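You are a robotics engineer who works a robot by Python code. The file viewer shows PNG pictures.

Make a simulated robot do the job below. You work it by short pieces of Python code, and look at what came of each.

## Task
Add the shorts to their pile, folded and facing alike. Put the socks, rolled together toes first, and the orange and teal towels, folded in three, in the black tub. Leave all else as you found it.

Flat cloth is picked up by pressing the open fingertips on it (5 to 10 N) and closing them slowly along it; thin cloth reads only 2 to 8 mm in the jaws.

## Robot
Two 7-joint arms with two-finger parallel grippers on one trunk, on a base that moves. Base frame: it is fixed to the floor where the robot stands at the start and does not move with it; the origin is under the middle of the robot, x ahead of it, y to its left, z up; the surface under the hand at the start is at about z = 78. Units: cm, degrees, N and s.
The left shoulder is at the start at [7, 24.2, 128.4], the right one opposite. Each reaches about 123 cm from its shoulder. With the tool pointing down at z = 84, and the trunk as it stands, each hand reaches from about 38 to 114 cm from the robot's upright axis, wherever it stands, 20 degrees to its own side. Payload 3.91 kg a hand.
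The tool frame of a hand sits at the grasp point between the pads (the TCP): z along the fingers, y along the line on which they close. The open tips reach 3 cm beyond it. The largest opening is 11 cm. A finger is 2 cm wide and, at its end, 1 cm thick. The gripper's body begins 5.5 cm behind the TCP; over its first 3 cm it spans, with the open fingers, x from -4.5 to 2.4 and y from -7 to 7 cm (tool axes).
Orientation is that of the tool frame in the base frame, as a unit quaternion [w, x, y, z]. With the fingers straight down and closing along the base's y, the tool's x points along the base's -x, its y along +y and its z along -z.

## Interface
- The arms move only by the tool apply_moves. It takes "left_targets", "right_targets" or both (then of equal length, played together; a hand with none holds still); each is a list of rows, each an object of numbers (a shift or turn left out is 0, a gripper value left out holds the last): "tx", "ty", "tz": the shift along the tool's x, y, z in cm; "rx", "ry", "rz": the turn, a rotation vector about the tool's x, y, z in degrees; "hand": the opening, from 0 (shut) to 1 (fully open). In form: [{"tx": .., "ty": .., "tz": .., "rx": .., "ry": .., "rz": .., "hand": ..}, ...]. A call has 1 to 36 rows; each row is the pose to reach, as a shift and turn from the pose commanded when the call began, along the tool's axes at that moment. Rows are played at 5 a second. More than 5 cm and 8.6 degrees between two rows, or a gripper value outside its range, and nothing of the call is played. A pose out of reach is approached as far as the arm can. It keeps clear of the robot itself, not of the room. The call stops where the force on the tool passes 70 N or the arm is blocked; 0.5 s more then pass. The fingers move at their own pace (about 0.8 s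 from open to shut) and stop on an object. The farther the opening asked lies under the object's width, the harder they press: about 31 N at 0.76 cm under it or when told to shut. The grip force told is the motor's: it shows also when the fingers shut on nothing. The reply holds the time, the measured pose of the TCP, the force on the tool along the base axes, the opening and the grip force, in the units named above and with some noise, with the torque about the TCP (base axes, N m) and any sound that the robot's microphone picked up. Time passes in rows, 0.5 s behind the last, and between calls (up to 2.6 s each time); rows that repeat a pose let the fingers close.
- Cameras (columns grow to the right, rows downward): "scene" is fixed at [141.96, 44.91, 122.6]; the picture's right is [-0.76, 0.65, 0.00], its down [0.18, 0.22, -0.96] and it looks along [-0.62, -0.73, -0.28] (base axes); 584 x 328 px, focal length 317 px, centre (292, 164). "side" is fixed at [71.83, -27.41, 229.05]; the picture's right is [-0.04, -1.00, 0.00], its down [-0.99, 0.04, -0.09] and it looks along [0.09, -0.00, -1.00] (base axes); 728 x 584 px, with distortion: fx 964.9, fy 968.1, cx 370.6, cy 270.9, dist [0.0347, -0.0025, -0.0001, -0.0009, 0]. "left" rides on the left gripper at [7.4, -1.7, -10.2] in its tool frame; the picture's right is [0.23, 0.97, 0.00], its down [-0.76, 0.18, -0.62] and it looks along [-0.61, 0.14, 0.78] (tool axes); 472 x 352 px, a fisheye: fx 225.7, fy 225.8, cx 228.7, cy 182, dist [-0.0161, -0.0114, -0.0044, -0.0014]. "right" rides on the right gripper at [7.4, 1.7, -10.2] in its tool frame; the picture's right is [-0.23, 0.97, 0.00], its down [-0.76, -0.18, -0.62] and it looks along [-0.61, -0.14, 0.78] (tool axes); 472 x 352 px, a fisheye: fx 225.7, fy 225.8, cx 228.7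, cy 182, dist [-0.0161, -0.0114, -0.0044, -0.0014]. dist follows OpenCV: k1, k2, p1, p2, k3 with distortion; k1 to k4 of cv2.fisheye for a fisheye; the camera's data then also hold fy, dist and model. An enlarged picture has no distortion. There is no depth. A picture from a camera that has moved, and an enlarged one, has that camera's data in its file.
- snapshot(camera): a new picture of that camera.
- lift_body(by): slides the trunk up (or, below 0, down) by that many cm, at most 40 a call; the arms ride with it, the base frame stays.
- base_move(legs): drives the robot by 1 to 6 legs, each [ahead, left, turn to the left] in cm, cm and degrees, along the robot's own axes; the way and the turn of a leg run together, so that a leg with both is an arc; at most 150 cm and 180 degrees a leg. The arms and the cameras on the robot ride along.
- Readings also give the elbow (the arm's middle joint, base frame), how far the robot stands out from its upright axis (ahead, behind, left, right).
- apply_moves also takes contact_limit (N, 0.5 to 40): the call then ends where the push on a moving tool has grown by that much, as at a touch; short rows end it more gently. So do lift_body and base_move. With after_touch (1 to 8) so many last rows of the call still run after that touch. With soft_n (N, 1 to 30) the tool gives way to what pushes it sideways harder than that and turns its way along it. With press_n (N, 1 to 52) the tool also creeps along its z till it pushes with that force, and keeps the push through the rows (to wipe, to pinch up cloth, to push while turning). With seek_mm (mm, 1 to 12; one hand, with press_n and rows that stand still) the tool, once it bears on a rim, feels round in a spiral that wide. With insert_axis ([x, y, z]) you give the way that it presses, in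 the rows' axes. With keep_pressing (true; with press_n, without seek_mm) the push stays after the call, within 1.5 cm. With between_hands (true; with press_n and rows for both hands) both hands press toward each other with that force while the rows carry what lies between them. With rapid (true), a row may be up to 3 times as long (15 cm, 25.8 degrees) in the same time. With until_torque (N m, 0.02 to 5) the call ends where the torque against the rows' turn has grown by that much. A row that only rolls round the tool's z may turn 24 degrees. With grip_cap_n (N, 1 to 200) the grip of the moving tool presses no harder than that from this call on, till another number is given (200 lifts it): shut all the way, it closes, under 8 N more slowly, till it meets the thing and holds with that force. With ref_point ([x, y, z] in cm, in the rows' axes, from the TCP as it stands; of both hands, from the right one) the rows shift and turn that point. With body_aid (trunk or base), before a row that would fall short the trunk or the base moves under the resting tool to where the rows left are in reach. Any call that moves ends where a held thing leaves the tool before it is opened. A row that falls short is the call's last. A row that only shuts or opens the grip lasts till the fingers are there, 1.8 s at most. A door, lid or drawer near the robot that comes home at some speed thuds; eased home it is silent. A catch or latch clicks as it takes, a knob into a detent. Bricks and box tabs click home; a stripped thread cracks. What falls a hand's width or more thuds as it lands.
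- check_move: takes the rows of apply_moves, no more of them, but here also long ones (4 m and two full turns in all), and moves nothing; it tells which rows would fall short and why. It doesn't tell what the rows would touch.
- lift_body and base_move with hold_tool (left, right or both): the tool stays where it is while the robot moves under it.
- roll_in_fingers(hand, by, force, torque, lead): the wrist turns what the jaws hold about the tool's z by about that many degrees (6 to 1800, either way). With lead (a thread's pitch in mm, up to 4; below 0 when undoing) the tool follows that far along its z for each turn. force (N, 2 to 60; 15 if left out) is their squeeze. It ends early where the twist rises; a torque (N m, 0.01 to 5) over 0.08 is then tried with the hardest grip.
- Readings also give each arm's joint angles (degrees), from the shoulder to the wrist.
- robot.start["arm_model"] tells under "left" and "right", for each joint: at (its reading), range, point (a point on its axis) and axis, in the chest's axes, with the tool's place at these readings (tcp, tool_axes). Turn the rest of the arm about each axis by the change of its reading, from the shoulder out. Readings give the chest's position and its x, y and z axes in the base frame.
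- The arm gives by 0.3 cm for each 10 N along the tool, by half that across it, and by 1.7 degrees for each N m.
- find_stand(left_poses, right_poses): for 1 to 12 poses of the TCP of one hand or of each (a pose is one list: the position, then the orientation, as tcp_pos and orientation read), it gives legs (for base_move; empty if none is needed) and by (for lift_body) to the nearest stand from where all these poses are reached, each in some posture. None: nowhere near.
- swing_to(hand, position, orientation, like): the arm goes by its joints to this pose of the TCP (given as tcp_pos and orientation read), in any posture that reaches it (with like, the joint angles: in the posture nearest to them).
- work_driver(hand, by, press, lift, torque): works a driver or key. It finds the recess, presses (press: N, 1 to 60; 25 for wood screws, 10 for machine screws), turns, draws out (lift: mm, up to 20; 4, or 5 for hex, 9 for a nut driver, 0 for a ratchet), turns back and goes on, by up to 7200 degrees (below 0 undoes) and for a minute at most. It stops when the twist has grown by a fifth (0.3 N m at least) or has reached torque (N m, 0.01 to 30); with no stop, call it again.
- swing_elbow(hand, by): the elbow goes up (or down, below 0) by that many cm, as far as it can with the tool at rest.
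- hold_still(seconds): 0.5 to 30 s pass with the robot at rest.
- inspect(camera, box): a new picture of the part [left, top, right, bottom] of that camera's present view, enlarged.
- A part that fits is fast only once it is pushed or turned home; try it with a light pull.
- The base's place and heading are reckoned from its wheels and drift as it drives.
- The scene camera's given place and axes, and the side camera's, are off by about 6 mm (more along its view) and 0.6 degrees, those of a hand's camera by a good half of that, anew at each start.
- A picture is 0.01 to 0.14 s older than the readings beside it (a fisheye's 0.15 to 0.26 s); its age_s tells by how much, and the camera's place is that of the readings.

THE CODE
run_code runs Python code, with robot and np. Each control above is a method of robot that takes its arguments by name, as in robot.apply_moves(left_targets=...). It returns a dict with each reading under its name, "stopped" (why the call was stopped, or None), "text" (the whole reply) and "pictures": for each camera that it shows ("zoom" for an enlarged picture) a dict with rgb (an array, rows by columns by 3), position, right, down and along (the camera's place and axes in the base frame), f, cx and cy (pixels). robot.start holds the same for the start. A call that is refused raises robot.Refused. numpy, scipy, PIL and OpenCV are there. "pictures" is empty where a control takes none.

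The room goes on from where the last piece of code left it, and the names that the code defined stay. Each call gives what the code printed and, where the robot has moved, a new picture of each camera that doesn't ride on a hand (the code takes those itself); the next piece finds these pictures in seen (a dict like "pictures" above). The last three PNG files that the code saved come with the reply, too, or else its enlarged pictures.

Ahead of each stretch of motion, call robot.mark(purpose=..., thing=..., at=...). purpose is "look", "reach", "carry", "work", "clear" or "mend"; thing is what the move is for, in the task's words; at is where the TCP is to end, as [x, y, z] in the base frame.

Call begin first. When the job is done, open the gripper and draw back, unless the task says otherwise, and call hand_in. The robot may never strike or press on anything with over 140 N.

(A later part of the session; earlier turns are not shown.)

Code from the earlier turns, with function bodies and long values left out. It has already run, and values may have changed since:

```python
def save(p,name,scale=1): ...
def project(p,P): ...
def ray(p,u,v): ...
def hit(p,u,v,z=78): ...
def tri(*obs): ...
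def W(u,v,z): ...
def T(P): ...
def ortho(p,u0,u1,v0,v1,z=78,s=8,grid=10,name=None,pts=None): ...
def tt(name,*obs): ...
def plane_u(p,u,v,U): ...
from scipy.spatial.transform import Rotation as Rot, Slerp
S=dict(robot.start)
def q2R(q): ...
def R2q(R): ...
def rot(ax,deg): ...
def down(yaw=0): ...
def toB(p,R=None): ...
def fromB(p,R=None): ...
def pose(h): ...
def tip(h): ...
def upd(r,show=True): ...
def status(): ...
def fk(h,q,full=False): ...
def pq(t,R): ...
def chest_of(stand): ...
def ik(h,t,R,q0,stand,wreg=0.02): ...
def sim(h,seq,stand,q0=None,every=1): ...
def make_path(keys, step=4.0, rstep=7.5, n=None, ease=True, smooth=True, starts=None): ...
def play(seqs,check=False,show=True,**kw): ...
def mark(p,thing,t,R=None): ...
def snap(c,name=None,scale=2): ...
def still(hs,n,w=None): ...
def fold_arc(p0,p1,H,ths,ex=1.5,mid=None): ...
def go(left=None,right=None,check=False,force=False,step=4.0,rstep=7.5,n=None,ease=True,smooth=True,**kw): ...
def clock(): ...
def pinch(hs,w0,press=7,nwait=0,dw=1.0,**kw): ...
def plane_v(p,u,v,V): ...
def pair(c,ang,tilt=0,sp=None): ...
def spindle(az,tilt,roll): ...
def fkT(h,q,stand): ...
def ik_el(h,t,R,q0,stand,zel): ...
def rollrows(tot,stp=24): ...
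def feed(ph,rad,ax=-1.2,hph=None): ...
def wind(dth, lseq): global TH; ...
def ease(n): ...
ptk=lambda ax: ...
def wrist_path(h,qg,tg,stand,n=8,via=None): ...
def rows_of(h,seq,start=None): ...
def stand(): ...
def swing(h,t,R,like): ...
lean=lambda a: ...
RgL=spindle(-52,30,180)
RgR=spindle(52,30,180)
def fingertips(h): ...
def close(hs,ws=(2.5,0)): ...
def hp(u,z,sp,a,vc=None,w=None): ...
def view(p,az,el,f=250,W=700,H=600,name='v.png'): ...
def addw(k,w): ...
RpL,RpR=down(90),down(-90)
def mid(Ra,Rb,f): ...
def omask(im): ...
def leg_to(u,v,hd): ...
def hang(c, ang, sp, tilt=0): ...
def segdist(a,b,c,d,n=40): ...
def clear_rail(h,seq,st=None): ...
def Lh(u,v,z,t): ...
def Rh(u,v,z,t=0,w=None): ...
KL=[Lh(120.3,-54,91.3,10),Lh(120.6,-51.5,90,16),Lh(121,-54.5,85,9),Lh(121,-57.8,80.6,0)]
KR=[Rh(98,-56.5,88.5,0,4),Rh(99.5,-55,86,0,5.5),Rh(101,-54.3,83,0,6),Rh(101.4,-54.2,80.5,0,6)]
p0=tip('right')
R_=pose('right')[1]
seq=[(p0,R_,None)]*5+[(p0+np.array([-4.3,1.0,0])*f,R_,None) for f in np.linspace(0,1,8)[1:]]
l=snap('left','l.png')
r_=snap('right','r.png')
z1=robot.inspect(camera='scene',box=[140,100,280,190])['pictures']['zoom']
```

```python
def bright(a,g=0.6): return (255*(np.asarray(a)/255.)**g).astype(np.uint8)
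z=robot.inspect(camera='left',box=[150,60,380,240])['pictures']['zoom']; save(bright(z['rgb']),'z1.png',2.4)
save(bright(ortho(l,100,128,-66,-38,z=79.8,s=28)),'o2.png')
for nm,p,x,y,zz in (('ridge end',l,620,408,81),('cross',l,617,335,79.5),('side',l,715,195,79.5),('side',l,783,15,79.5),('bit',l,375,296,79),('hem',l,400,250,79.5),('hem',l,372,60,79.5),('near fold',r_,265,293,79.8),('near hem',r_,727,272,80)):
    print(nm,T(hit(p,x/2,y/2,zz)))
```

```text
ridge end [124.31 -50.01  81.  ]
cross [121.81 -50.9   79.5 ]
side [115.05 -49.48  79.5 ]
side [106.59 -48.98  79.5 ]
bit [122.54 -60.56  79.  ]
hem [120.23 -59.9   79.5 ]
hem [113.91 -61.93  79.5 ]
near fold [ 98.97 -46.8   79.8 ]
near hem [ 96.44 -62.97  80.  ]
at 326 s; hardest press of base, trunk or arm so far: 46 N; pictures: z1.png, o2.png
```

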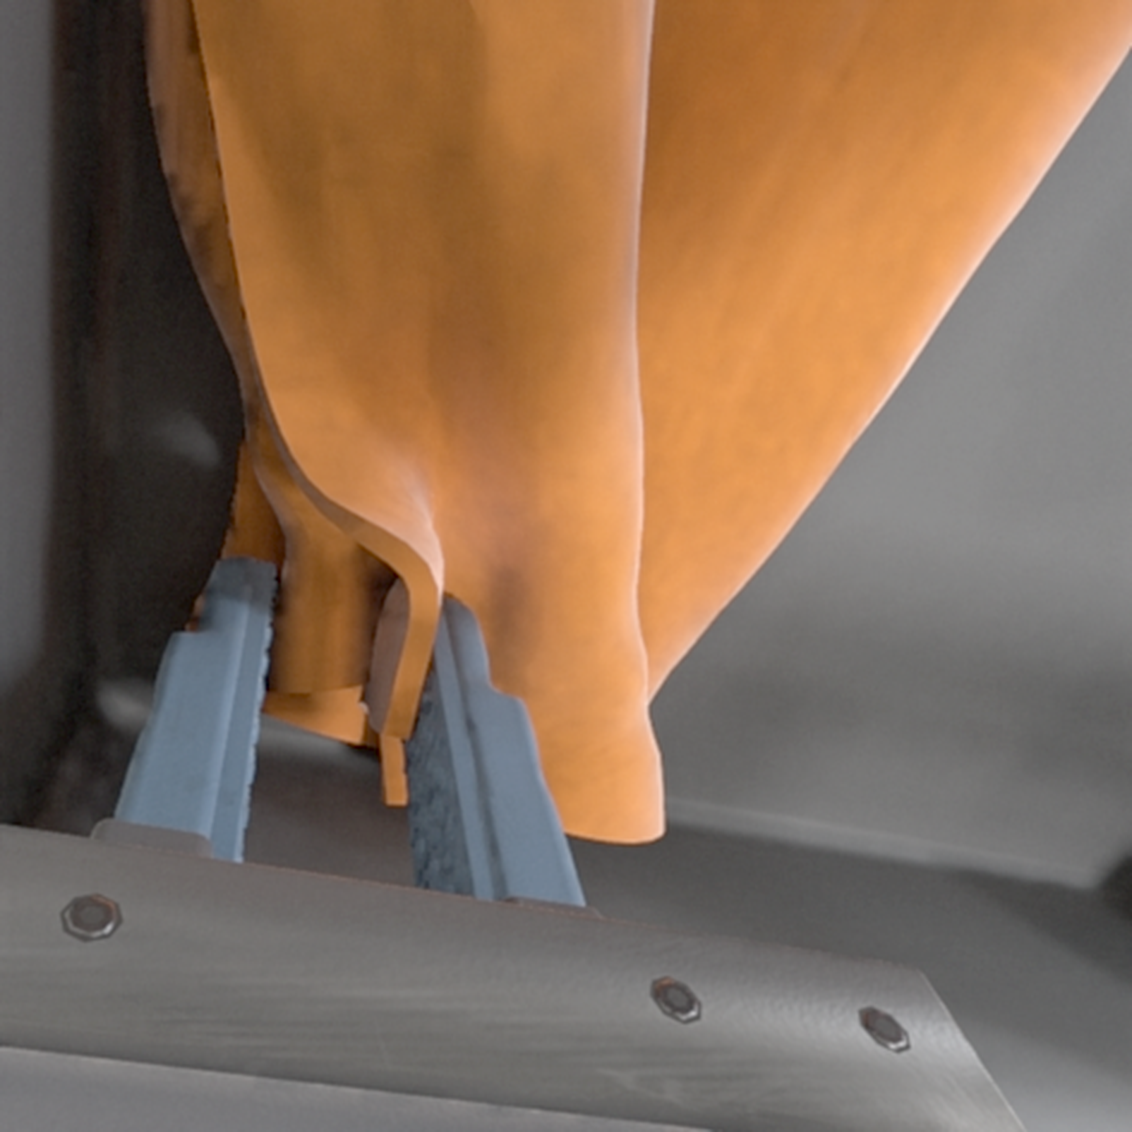

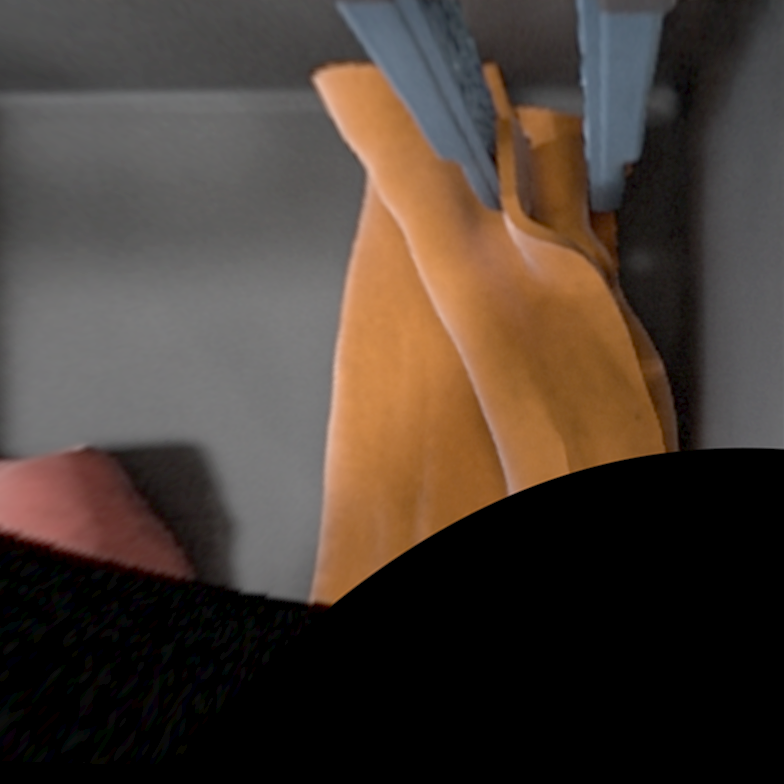

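```python
KL=[Lh(121,-57.7,81.5,0),Lh(121,-57.7,82.5,0),Lh(121,-57.7,83,0)]
KR=[Rh(97.5,-53.4,81.6,0,6.5),Rh(100.6,-54.6,81.8,0,8.5),Rh(101.2,-54.8,80.4,0,8.5)]
mark('mend','orange towel',*KR[-1][:2])
go(left=KL,right=KR,step=1.5)
p0=tip('right'); R_=pose('right')[1]; piv=np.array([99,-62.5,p0[2]])
seq=[(p0,R_,None)]*5+[(piv+rot('z',10.5*f)@(p0-piv)+np.array([0,0.5*f,0]),rot('z',10.5*f)@R_,None) for f in np.linspace(0,1,7)[1:]]
upd(robot.apply_moves(right_targets=rows_of('right',seq),press_n=7))
l=snap('left','l.png'); r_=snap('right','r.png')
save(bright(ortho(l,100,128,-66,-38,z=79.8,s=28)),'o2.png')
```

```text
t 328.2 stopped None base [6.33, -40.37, -41.3]
  left tip [121.07 -57.72  82.92] z [ 0.01 -0.01 -1.  ] x [-1.   -0.   -0.01] F [ 0.28  0.12 -0.4 ] w 2.58 g 0.1 q [84.6, 13.7, -109.0, 51.3, -81.8, 69.9, -124.7]
  right tip [101.21 -54.79  80.33] z [-0. -0. -1.] x [ 1. -0. -0.] F [ 0.28  0.12 -0.1 ] w 8.51 g 0.0 q [91.7, 13.7, -120.7, 83.0, -84.8, 60.1, 49.9]
  > left joints allow a turn about the tool's z of: [40.0, -300.0]
  > right joints allow a turn about the tool's z of: [130.0, -220.0]
  > hardest press of base, trunk or arm so far: 46 N
t 330.7 stopped None base [6.33, -40.37, -41.3]
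  left tip [121.05 -57.72  82.92] z [ 0.01 -0.01 -1.  ] x [-1.   -0.   -0.01] F [ 0.13 -0.05 -0.3 ] w 2.58 g 0.8 q [84.5, 13.6, -109.0, 51.1, -81.7, 70.0, -124.8]
  right tip [ 99.9  -54.06  79.57] z [ 0. -0. -1.] x [0.99 0.17 0.  ] F [ 2.14 -0.92  6.4 ] w 8.51 g 0.3 q [91.2, 13.9, -120.9, 84.9, -86.7, 59.3, 42.2]
  > right joints allow a turn about the tool's z of: [130.0, -210.0]
  > hardest press of base, trunk or arm so far: 46 N
at 331 s; hardest press of base, trunk or arm so far: 46 N; pictures: scene, side, l.png, r.png, o2.png
```

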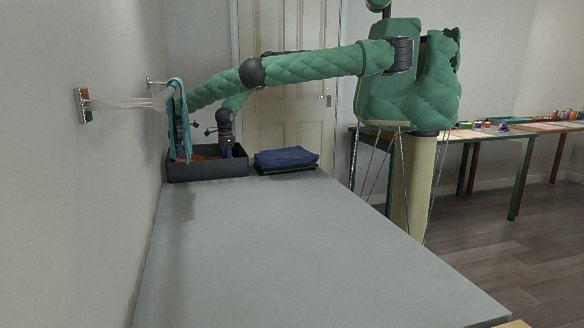

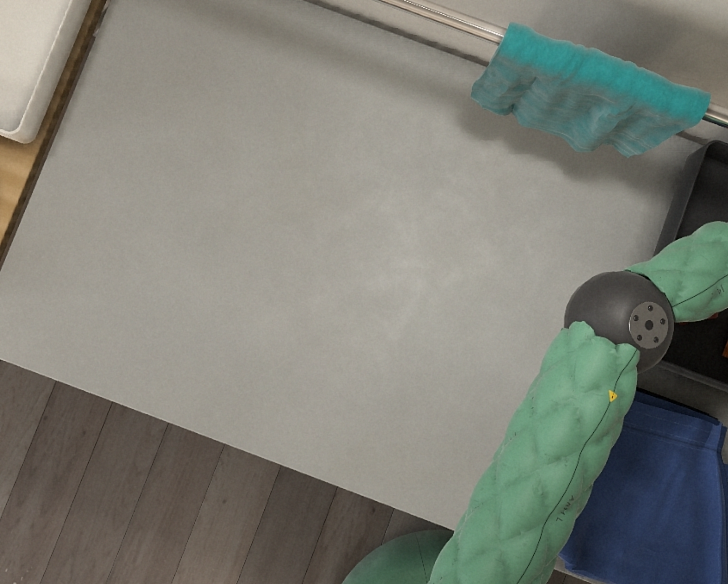

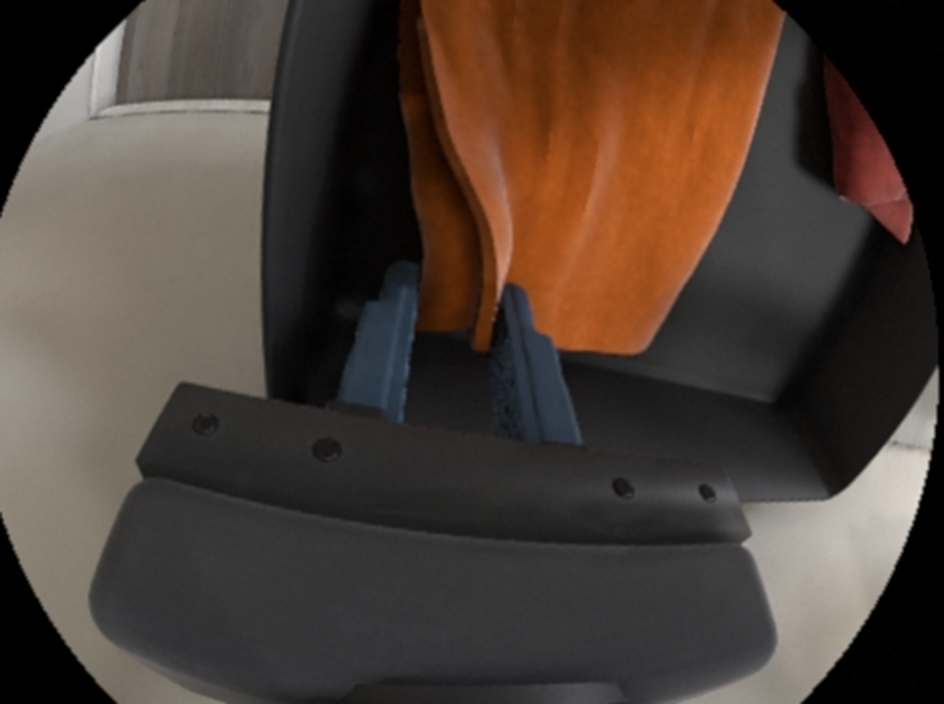

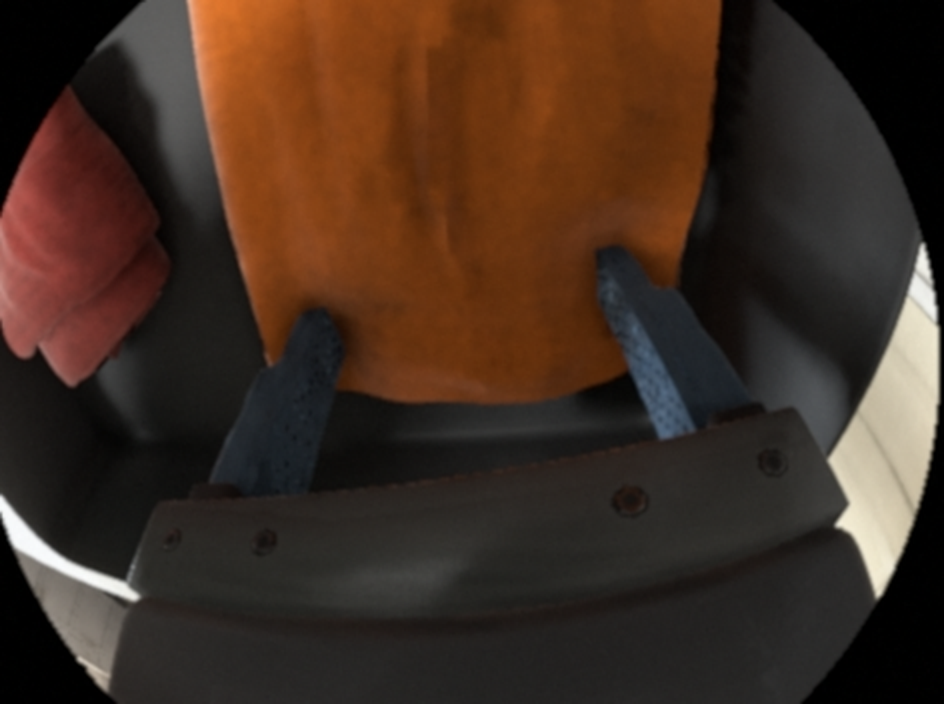

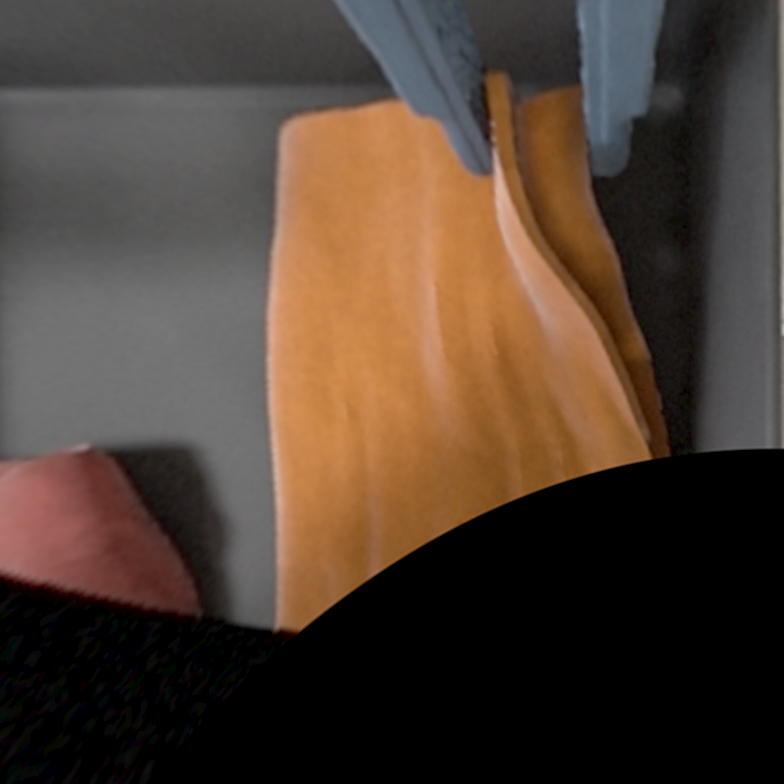

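```python
KL=[Lh(121,-58.0,81.6,0)+(2.6,),Lh(121,-57.5,81.2,0)+(5.2,),Lh(121,-57.5,82,0)+(5.4,),Lh(120.5,-57.5,89,0)+(5.4,)]
mark('clear','orange towel',*KL[-1][:2])
go(left=KL[:1],step=1.0,n=2)
p0=tip('left');R_=pose('left')[1]
seq=[(np.array([121,-57.5,81.3]),R_,5.3),(np.array([121,-57.5,81.3]),R_,5.3)]+[(np.array([121-0.1*i,-57.5,z]),R_,5.3) for i,z in enumerate((82,83.5,85.5,87.5,89))]
play({'left':seq})
l=snap('left','l.png')
save(bright(ortho(l,100,128,-66,-38,z=79.8,s=28)),'o2.png')
```

```text
t 331.6 stopped None base [6.33, -40.37, -41.3]
  left tip [121.   -58.06  81.61] z [-0.    0.01 -1.  ] x [-1.  0.  0.] F [ 0.51  0.33 -0.2 ] w 2.58 g 0.0 q [83.5, 12.5, -109.1, 49.1, -81.7, 70.2, -126.1]
  right tip [ 99.9  -54.06  79.57] z [ 0. -0. -1.] x [0.99 0.17 0.  ] F [ 1.66 -0.81  6.4 ] w 8.51 g 0.7 q [91.2, 13.9, -120.9, 84.9, -86.7, 59.3, 42.2]
  > left joints allow a turn about the tool's z of: [40.0, -310.0]
  > hardest press of base, trunk or arm so far: 46 N
t 333.5 stopped None base [6.33, -40.37, -41.3]
  left tip [120.54 -57.38  89.02] z [-0.    0.01 -1.  ] x [-1.  0.  0.] F [ 0.   0.  -0.4] w 5.28 g 0.0 q [88.9, 15.5, -109.2, 55.7, -80.1, 73.2, -123.4]
  right tip [ 99.89 -54.05  79.57] z [ 0. -0. -1.] x [0.99 0.17 0.  ] F [ 1.45 -0.57  6.3 ] w 8.51 g 0.2 q [91.2, 14.0, -120.8, 84.9, -86.6, 59.4, 42.1]
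  > left joints allow a turn about the tool's z of: [40.0, -300.0]
  > hardest press of base, trunk or arm so far: 46 N
at 333 s; hardest press of base, trunk or arm so far: 46 N; pictures: scene, side, l.png, o2.png
```

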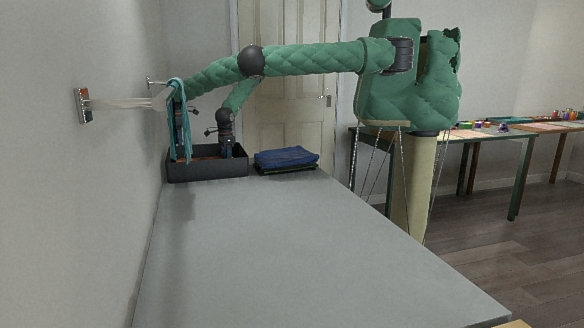

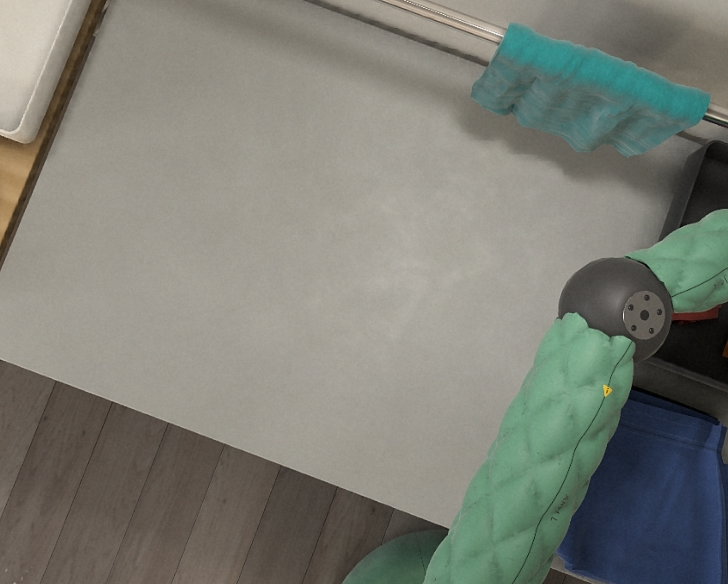

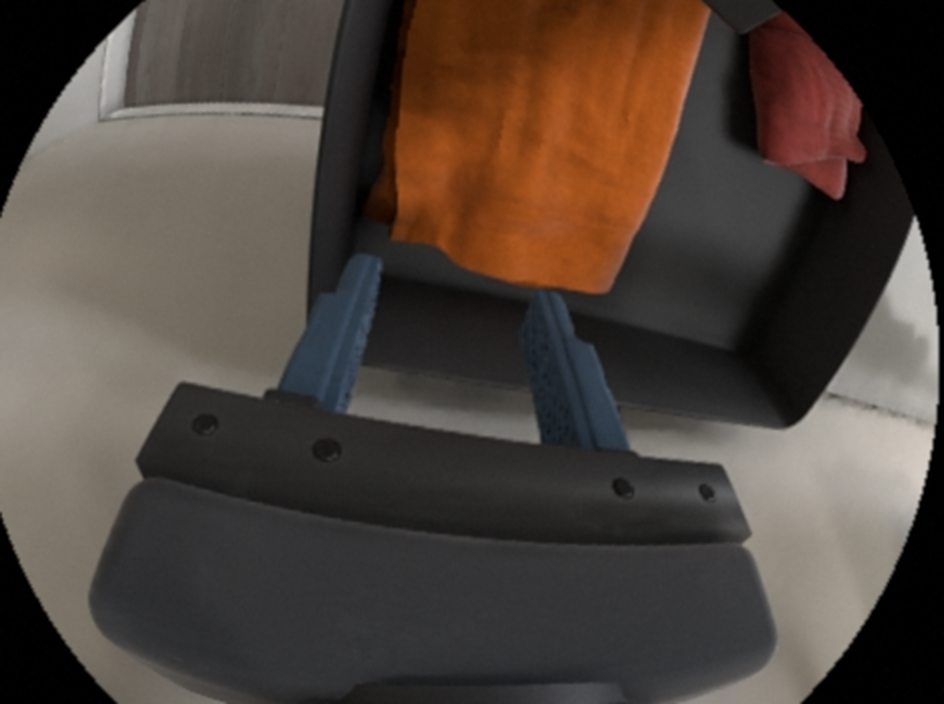

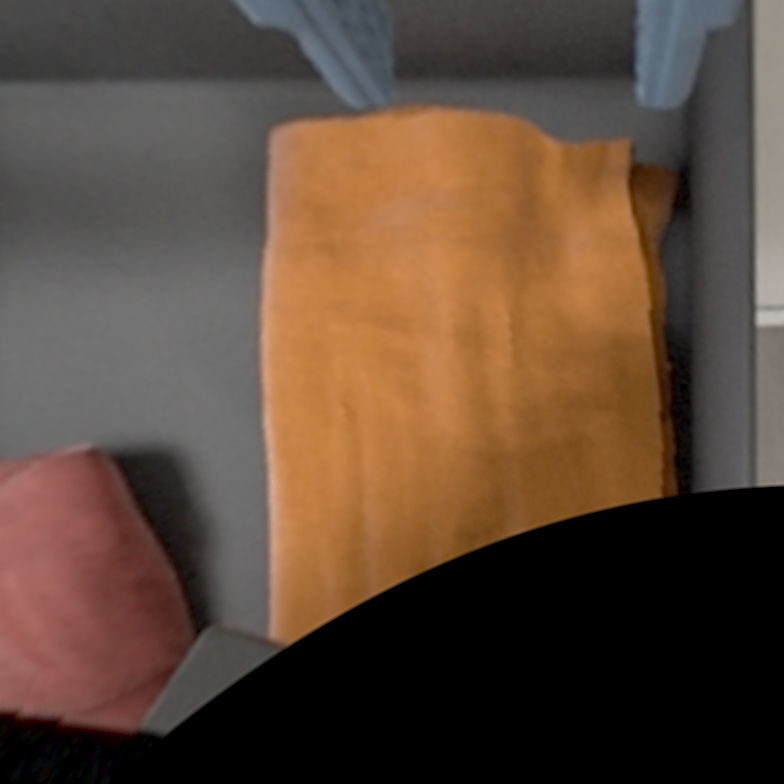

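```python
BS=(14,-5,0,128.2); s0=stand()
def fromS(p,R,st=BS):   # pose at stand st -> the same pose relative to the robot now
    s=stand(); Rz=rot('z',s[2]-st[2]); return np.array([s[0],s[1],0])+Rz@(np.asarray(p,float)-np.array([st[0],st[1],0])),Rz@R
eL=fromS([99,10,101],RgL); eR=fromS([99,-26,101],RgR); print(eL[0],eR[0])
RL0,RR0=pose('left')[1],pose('right')[1]
print(np.degrees(Rot.from_matrix(RL0.T@eL[1]).magnitude()),np.degrees(Rot.from_matrix(RR0.T@eR[1]).magnitude()))
KL=[([119.5,-57,93],mid(RL0,eL[1],0.03),5.3),([114,-54,100],mid(RL0,eL[1],0.35),5.3),(eL[0],eL[1],5.0)]
KR=[([99.8,-54.5,86],mid(RR0,eR[1],0.0),8.5),([96,-63,97],mid(RR0,eR[1],0.3),7),(eR[0],eR[1],5.0)]
sq=make_path({'left':KL,'right':KR},step=3.5)
for h in ('left','right'): sim(h,sq[h],s0,every=2)
print(clear_rail('left',sq['left']))
def cam(h,t,R): return np.asarray(t)+R@np.array([7.4,-1.7 if h=='left' else 1.7,-13.2])
print([round(min(np.linalg.norm(cam('left',a[0],a[1])-cam('right',b[0],b[1])),segdist(cam('left',a[0],a[1]),cam('left',a[0],a[1]),b[0],b[0]-22*b[1][:,2])),1) for a,b in zip(sq['left'],sq['right'])])
go(left=KL,right=KR,check=True,step=3.5)
```

```text
[107.34 -46.39 101.  ] [ 96.27 -80.64 101.  ]
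120.8090567708287 64.08666267415406
left 0 [120. -57.  90.] [  88.   15. -108.   54.  -80.   74. -124.] err 0.0 0.0 elbow [ 90. -20. 125.]
left 2 [119. -57.  93.] [  89.   18. -105.   58.  -80.   76. -119.] err 0.0 0.0 elbow [ 91. -17. 126.]
left 4 [117. -56.  97.] [  90.   23. -101.   65.  -76.   75. -108.] err 0.0 0.0 elbow [ 91. -12. 127.]
left 6 [115. -55.  99.] [ 89.  29. -97.  72. -73.  71. -95.] err 0.0 0.0 elbow [ 90.  -7. 127.]
left 8 [113. -53. 100.] [ 88.  34. -95.  78. -71.  65. -84.] err 0.0 0.0 elbow [ 89.  -2. 126.]
left 10 [112. -52. 100.] [ 86.  39. -93.  84. -70.  57. -73.] err 0.0 0.0 elbow [ 88.   3. 124.]
left 12 [110. -51. 101.] [ 84.  44. -92.  90. -70.  48. -61.] err 0.0 0.0 elbow [ 86.   7. 123.]
left 14 [109. -49. 101.] [ 82.  49. -92.  96. -73.  38. -47.] err 0.0 0.0 elbow [ 85.  11. 122.]
left 16 [108. -48. 101.] [ 81.  52. -94. 102. -81.  28. -29.] err 0.0 0.0 elbow [ 83.  14. 122.]
left 18 [107. -47. 101.] [ 80.  55. -94. 106. -97.  21.  -4.] err 0.0 0.0 elbow [ 81.  16. 122.]
left 19 [107. -46. 101.] [  79.   56.  -93.  107. -102.   20.    2.] err 0.0 0.0 elbow [ 81.  17. 121.]
right 0 [100. -54.  81.] [  90.   14. -118.   84.  -87.   62.   41.] err 0.0 0.0 elbow [ 69. -86. 126.]
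right 2 [100. -55.  86.] [  91.   17. -113.   87.  -88.   66.   42.] err 0.0 0.0 elbow [ 68. -88. 128.]
right 4 [ 98. -57.  92.] [  93.   24. -110.   95.  -93.   65.   42.] err 0.0 0.0 elbow [ 64. -94. 130.]
right 6 [ 96. -61.  96.] [  94.   32. -107.  103.  -98.   62.   40.] err 0.0 0.0 elbow [ 59. -99. 130.]
right 8 [ 96. -64.  98.] [  93.   38. -104.  106. -102.   58.   37.] err 0.0 0.0 elbow [  55. -103.  129.]
right 10 [ 96. -68.  99.] [  91.   44. -102.  109. -106.   52.   32.] err 0.0 0.0 elbow [  51. -106.  128.]
right 12 [ 96. -71. 100.] [  89.   49. -100.  110. -107.   45.   26.] err 0.0 0.0 elbow [  46. -108.  127.]
right 14 [ 96. -74. 100.] [  86.   53.  -98.  110. -107.   36.   18.] err 0.0 0.0 elbow [  42. -110.  125.]
right 16 [ 96. -77. 101.] [  83.   57.  -96.  109. -101.   28.    7.] err 0.0 0.0 elbow [  39. -111.  124.]
right 18 [ 96. -80. 101.] [ 79.  60. -93. 106. -90.  21. -10.] err 0.0 0.0 elbow [  36. -112.  122.]
right 19 [ 96. -81. 101.] [ 78.  60. -92. 106. -86.  20. -15.] err 0.0 0.0 elbow [  36. -112.  122.]
[np.float64(12.4), np.float64(12.0), np.float64(11.6), np.float64(10.6), np.float64(9.8), np.float64(9.2), np.float64(8.7), np.float64(8.0), np.float64(7.3), np.float64(6.7), np.float64(6.5), np.float64(6.5), np.float64(7.0), np.float64(8.3), np.float64(10.1), np.float64(11.9), np.float64(13.9), np.float64(15.7), np.float64(16.9), np.float64(17.5)]
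[np.float64(11.6), np.float64(10.6), np.float64(9.5), np.float64(9.1), np.float64(9.3), np.float64(10.6), np.float64(12.8), np.float64(15.2), np.float64(17.7), np.float64(20.5), np.float64(23.4), np.float64(26.5), np.float64(29.8), np.float64(33.0), np.float64(35.2), np.float64(37.4), np.float64(39.9), np.float64(42.4), np.float64(44.3), np.float64(45.2)]
rows 20 every row is in reach
at 333 s; hardest press of base, trunk or arm so far: 46 N; pictures: scene, side
```

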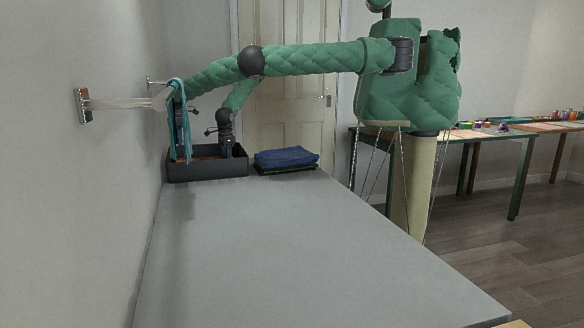

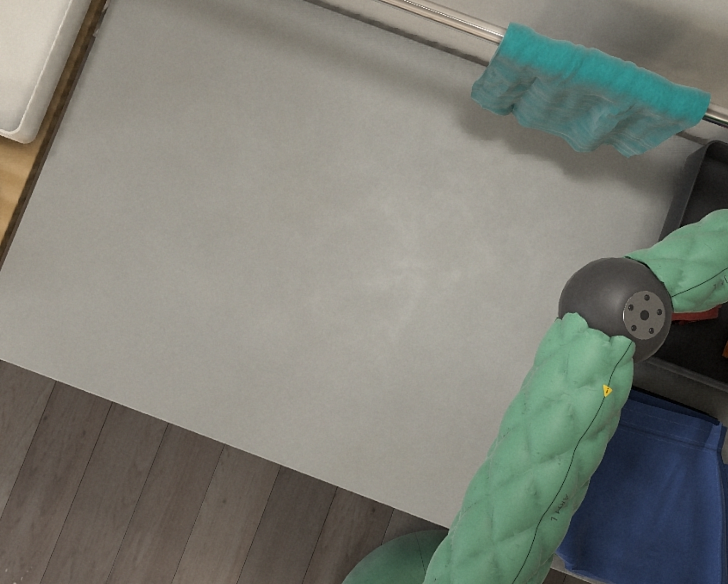

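```python
eL=fromS([98,10,101],spindle(-52,42,180)); eR=fromS([98,-26,101],spindle(52,42,180))
KL=[([118.5,-57.4,91.5],mid(RL0,eL[1],0.02),5.3),([109,-56,96],mid(RL0,eL[1],0.25),5.3),(eL[0],eL[1],5.0)]
KR=[([99.3,-54.8,87],mid(RR0,eR[1],0.0),8.5),([94.5,-66,96],mid(RR0,eR[1],0.3),7),(eR[0],eR[1],5.0)]
sq=make_path({'left':KL,'right':KR},step=3.5)
for h in ('left','right'): sim(h,sq[h],s0,every=4)
cr=clear_rail('left',sq['left']); print(min(cr),cr)
cc=[round(min(np.linalg.norm(cam('left',a[0],a[1])-cam('right',b[0],b[1])),segdist(cam('left',a[0],a[1]),cam('left',a[0],a[1]),b[0],b[0]-22*b[1][:,2])),1) for a,b in zip(sq['left'],sq['right'])]; print(min(cc),cc)
go(left=KL,right=KR,check=True,step=3.5)
```

```text
left 0 [120. -57.  89.] [  88.   15. -108.   54.  -81.   74. -124.] err 0.0 0.0 elbow [ 90. -20. 125.]
left 4 [115. -57.  93.] [  89.   22. -103.   68.  -81.   74. -107.] err 0.0 0.0 elbow [ 91. -13. 126.]
left 8 [109. -55.  97.] [ 88.  32. -98.  83. -79.  67. -81.] err 0.0 0.0 elbow [ 90.  -4. 126.]
left 12 [107. -53.  99.] [ 86.  40. -95.  92. -79.  56. -56.] err 0.0 0.0 elbow [ 88.   3. 124.]
left 16 [107. -49. 101.] [ 84.  48. -93. 101. -86.  43. -26.] err 0.0 0.0 elbow [ 85.  11. 123.]
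left 20 [106. -46. 101.] [  81.   54.  -91.  108. -101.   35.    4.] err 0.0 0.0 elbow [ 82.  15. 122.]
right 0 [100. -54.  81.] [  90.   14. -118.   84.  -87.   62.   41.] err 0.0 0.0 elbow [ 69. -86. 126.]
right 4 [ 97. -58.  92.] [  93.   25. -110.   96.  -92.   66.   41.] err 0.0 0.0 elbow [ 64. -94. 130.]
right 8 [ 95. -68.  97.] [  93.   41. -105.  106.  -99.   60.   32.] err 0.0 0.0 elbow [  53. -104.  129.]
right 12 [ 95. -74.  99.] [  90.   50. -100.  108. -101.   52.   20.] err 0.0 0.0 elbow [  46. -108.  127.]
right 16 [ 95. -79. 101.] [ 86.  56. -96. 108. -98.  42.   6.] err 0.0 0.0 elbow [  40. -111.  125.]
right 20 [ 95. -80. 101.] [ 81.  59. -92. 107. -93.  34.  -6.] err 0.0 0.0 elbow [  37. -112.  123.]
11.9 [np.float64(12.5), np.float64(12.4), np.float64(12.5), np.float64(12.4), np.float64(12.5), np.float64(13.0), np.float64(13.4), np.float64(13.3), np.float64(12.9), np.float64(12.5), np.float64(12.2), np.float64(12.0), np.float64(11.9), np.float64(11.9), np.float64(12.1), np.float64(12.5), np.float64(13.4), np.float64(14.4), np.float64(15.4), np.float64(16.2), np.float64(16.5)]
5.1 [np.float64(11.2), np.float64(9.6), np.float64(7.8), np.float64(6.4), np.float64(5.1), np.float64(6.0), np.float64(8.6), np.float64(11.3), np.float64(14.0), np.float64(16.7), np.float64(19.6), np.float64(22.6), np.float64(25.6), np.float64(28.6), np.float64(31.6), np.float64(34.6), np.float64(37.2), np.float64(39.3), np.float64(41.3), np.float64(42.7), np.float64(43.3)]
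rows 21 every row is in reach
at 333 s; hardest press of base, trunk or arm so far: 46 N; pictures: scene, side
```

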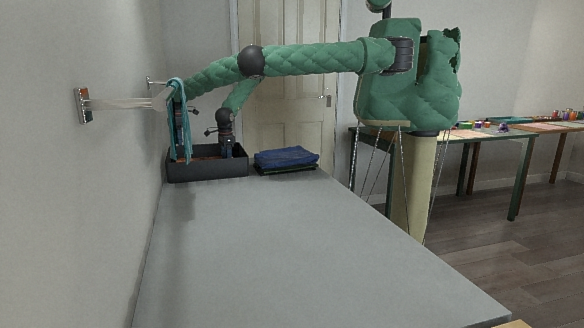

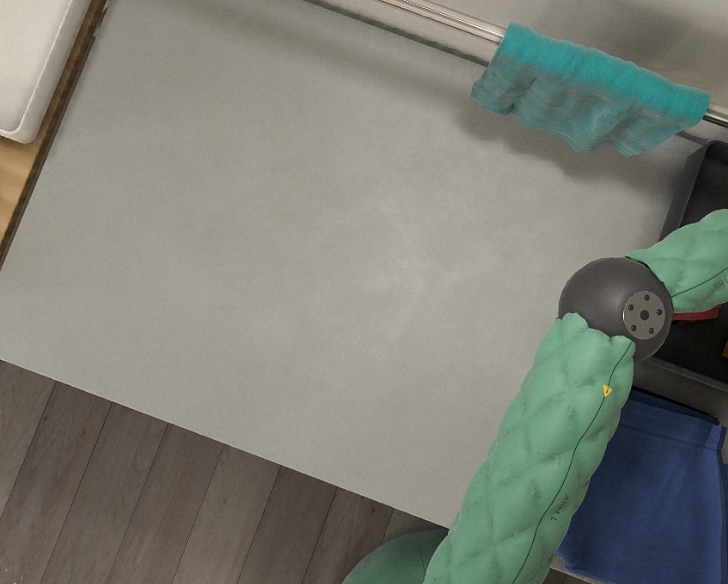

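```python
KL=[([120,-57.4,92],mid(RL0,eL[1],0.0),5.3),([116,-57,95],mid(RL0,eL[1],0.08),5.3),([109,-55.5,97],mid(RL0,eL[1],0.3),5.3),(eL[0],eL[1],5.0)]
KR=[([99,-55,89.5],mid(RR0,eR[1],0.0),8.5),([95,-62,94],mid(RR0,eR[1],0.15),7.5),([94.5,-70,97],mid(RR0,eR[1],0.4),6.5),(eR[0],eR[1],5.0)]
sq=make_path({'left':KL,'right':KR},step=3.5)
cr=clear_rail('left',sq['left'])
cc=[round(min(np.linalg.norm(cam('left',a[0],a[1])-cam('right',b[0],b[1])),segdist(cam('left',a[0],a[1]),cam('left',a[0],a[1]),b[0],b[0]-22*b[1][:,2])),1) for a,b in zip(sq['left'],sq['right'])]; print(min(cr),min(cc))
assert min(cr)>10.5 and min(cc)>6.5
mark('reach','teal towel',[108,10,98],RgL)
go(left=KL,right=KR,step=3.5)
l=snap('left','l.png')
print(fromB(S['left_elbow']),fromB(S['right_elbow']),leg_to(*BS[:3]))
```

```text
11.7 7.6
t 339.0 stopped None base [6.33, -40.37, -41.3]
  left tip [106.39 -46.15 100.98] z [ 0.26 -0.7  -0.67] x [ 0.23 -0.63  0.74] F [1.3  0.02 0.8 ] w 5.02 g 0.0 q [95.9, 52.3, -110.7, 108.4, -98.6, 25.5, 8.1]
  right tip [ 95.5  -80.39 100.75] z [ 0.61  0.42 -0.67] x [0.56 0.38 0.74] F [0.16 0.39 0.  ] w 5.13 g 0.0 q [96.4, 57.4, -111.5, 107.0, -86.6, 25.7, -6.7]
  > left joints allow a turn about the tool's z of: [190.0, -170.0]
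  > right joints allow a turn about the tool's z of: [230.0, -160.0]
  > hardest press of base, trunk or arm so far: 46 N
[ 82.54  14.47 130.6 ] [  38.17 -110.86  130.5 ] [-12.4, 28.1, 17.9]
at 339 s; hardest press of base, trunk or arm so far: 46 N; pictures: scene, side, l.png
```

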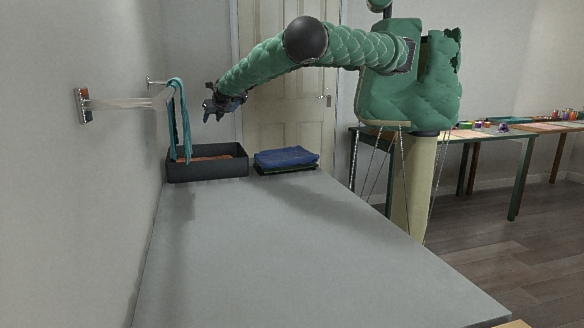

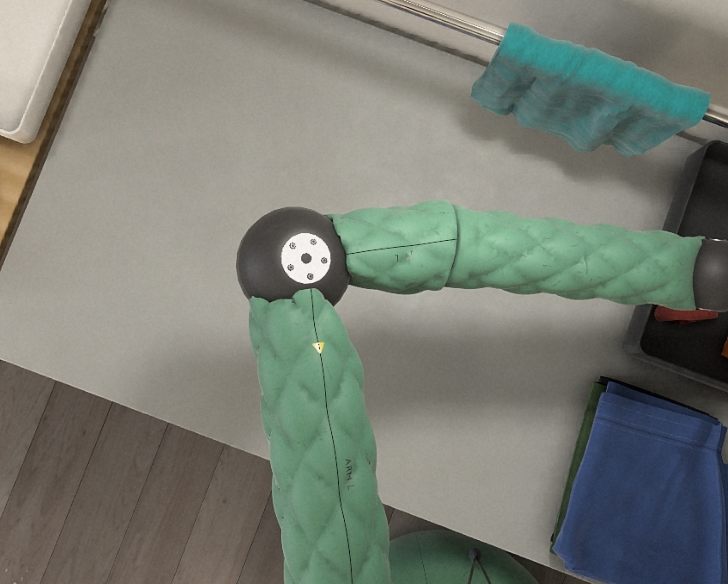

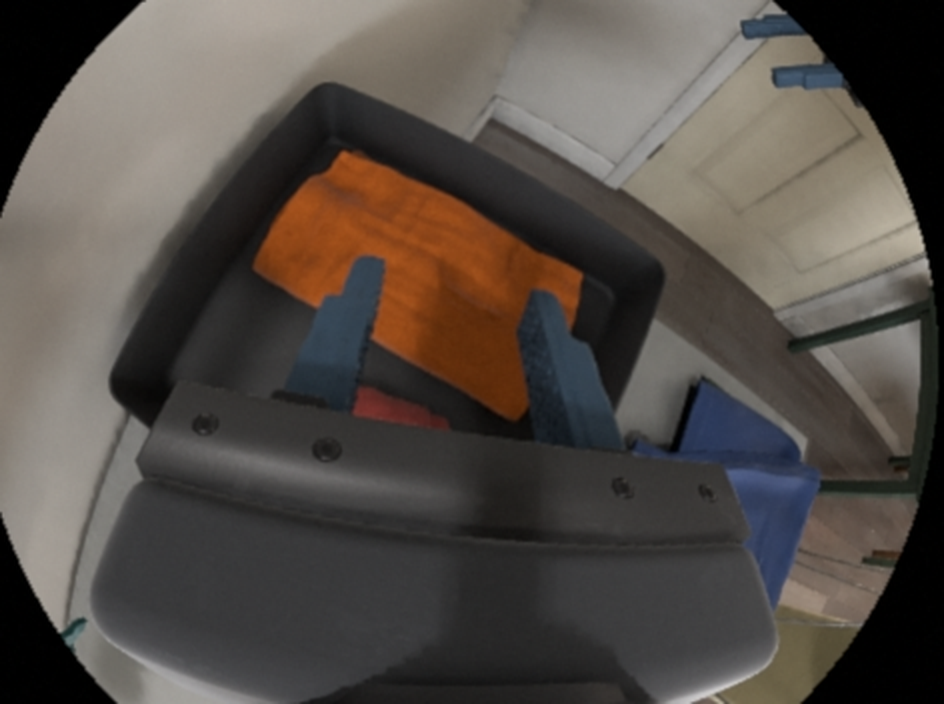

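```python
r=upd(robot.base_move(legs=[leg_to(*BS[:3])])); print(stand())
l=snap('left','l.png'); r_=snap('right','r.png')
z1=robot.inspect(camera='scene',box=[120,70,260,175])['pictures']['zoom']; save(z1,'z1.png',2)
```

```text
t 341.6 stopped None base [11.39, -9.76, -23.0]
  left tip [ 98.21  10.95 101.02] z [ 0.46 -0.59 -0.67] x [ 0.41 -0.52  0.75] F [1.07 0.79 1.1 ] w 5.02 g 0.0 q [95.8, 52.4, -110.7, 108.4, -98.5, 25.3, 8.2]
  right tip [ 98.7  -24.92 100.84] z [ 0.45  0.59 -0.67] x [0.41 0.54 0.74] F [ 0.12  0.49 -0.3 ] w 5.13 g 0.1 q [96.4, 57.4, -111.5, 107.0, -86.7, 25.6, -6.6]
  > hardest press of base, trunk or arm so far: 46 N
(np.float64(14.329388599136005), np.float64(-4.433770672345505), 0.3999999999999986, 128.2)
at 342 s; hardest press of base, trunk or arm so far: 46 N; pictures: scene, side, l.png, r.png, z1.png
```

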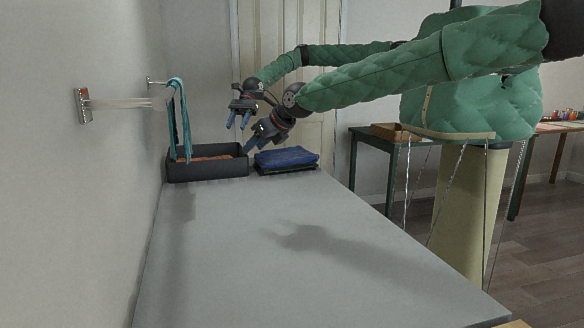

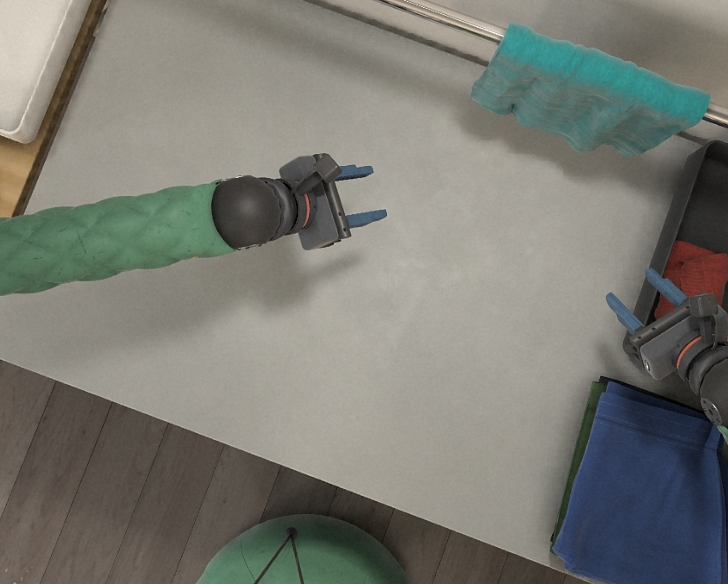

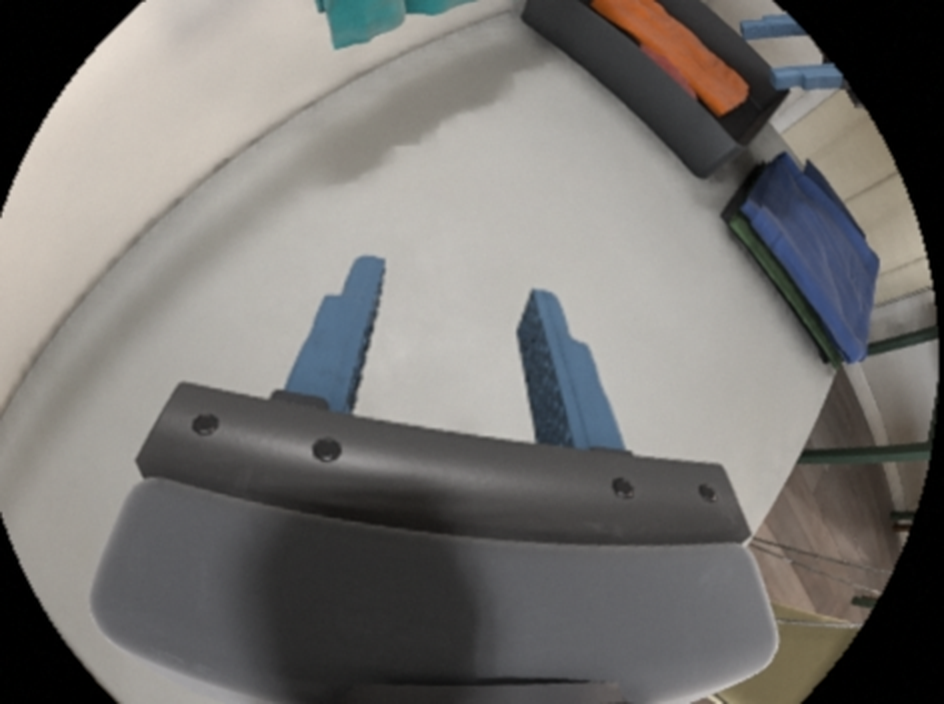

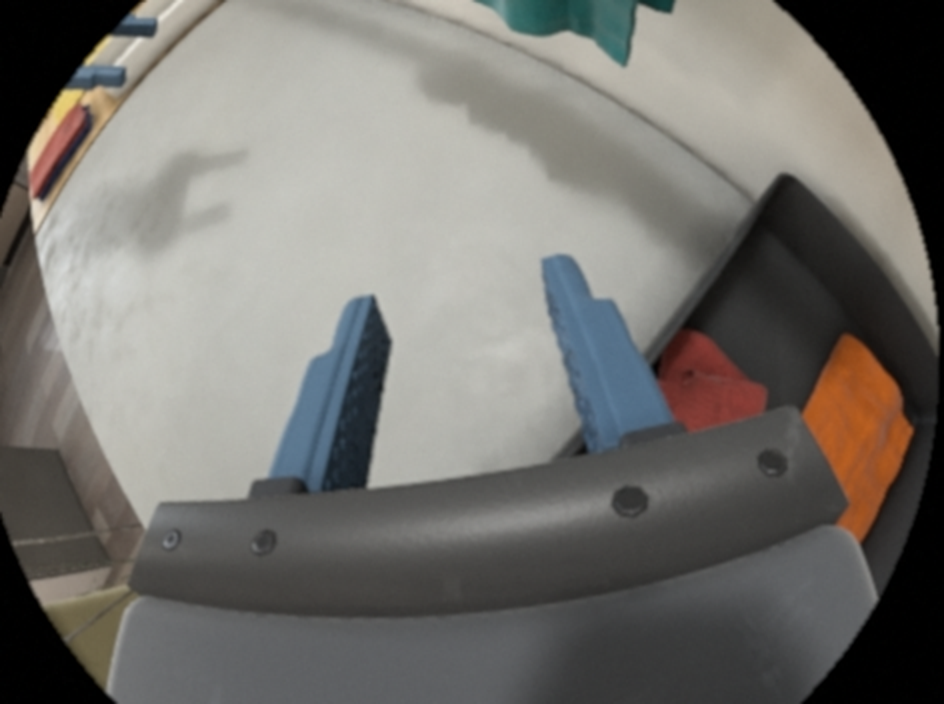

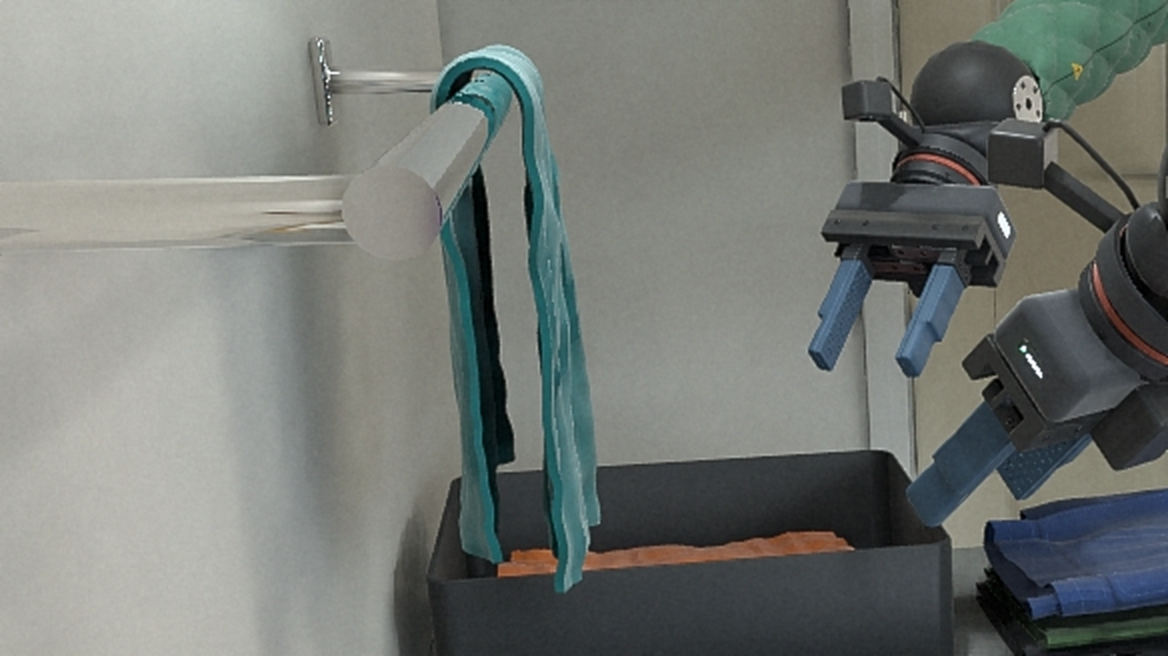

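```python
z2=robot.inspect(camera='side',box=[455,10,728,200])['pictures']['zoom']; save(z2,'z2.png',2)
tt('Lc',(l,335/2,49/2),(z1,560/2,592/2))
sd=snap('side')
for h in ('left','right'):
    for P in fingertips(h):
        print(h,np.round(P,1),np.round(project(sd,toB(P)),1),np.round(project(z1,toB(P))*2,1))
```

```text
Lc [116.2    3.6   95.98] [0.34, 0.34]
left [100.6  12.8 101. ] [368.  170.4] [923.8 515.5]
left [ 95.9   9.1 101. ] [381.5 212.8] [1013.4  489.2]
right [ 96.3 -23.1 100.8] [608.5 295.9] [906.  374.6]
right [101.1 -26.8 100.8] [647.3 271.7] [819.2 368.4]
at 342 s; hardest press of base, trunk or arm so far: 46 N; pictures: z2.png
```

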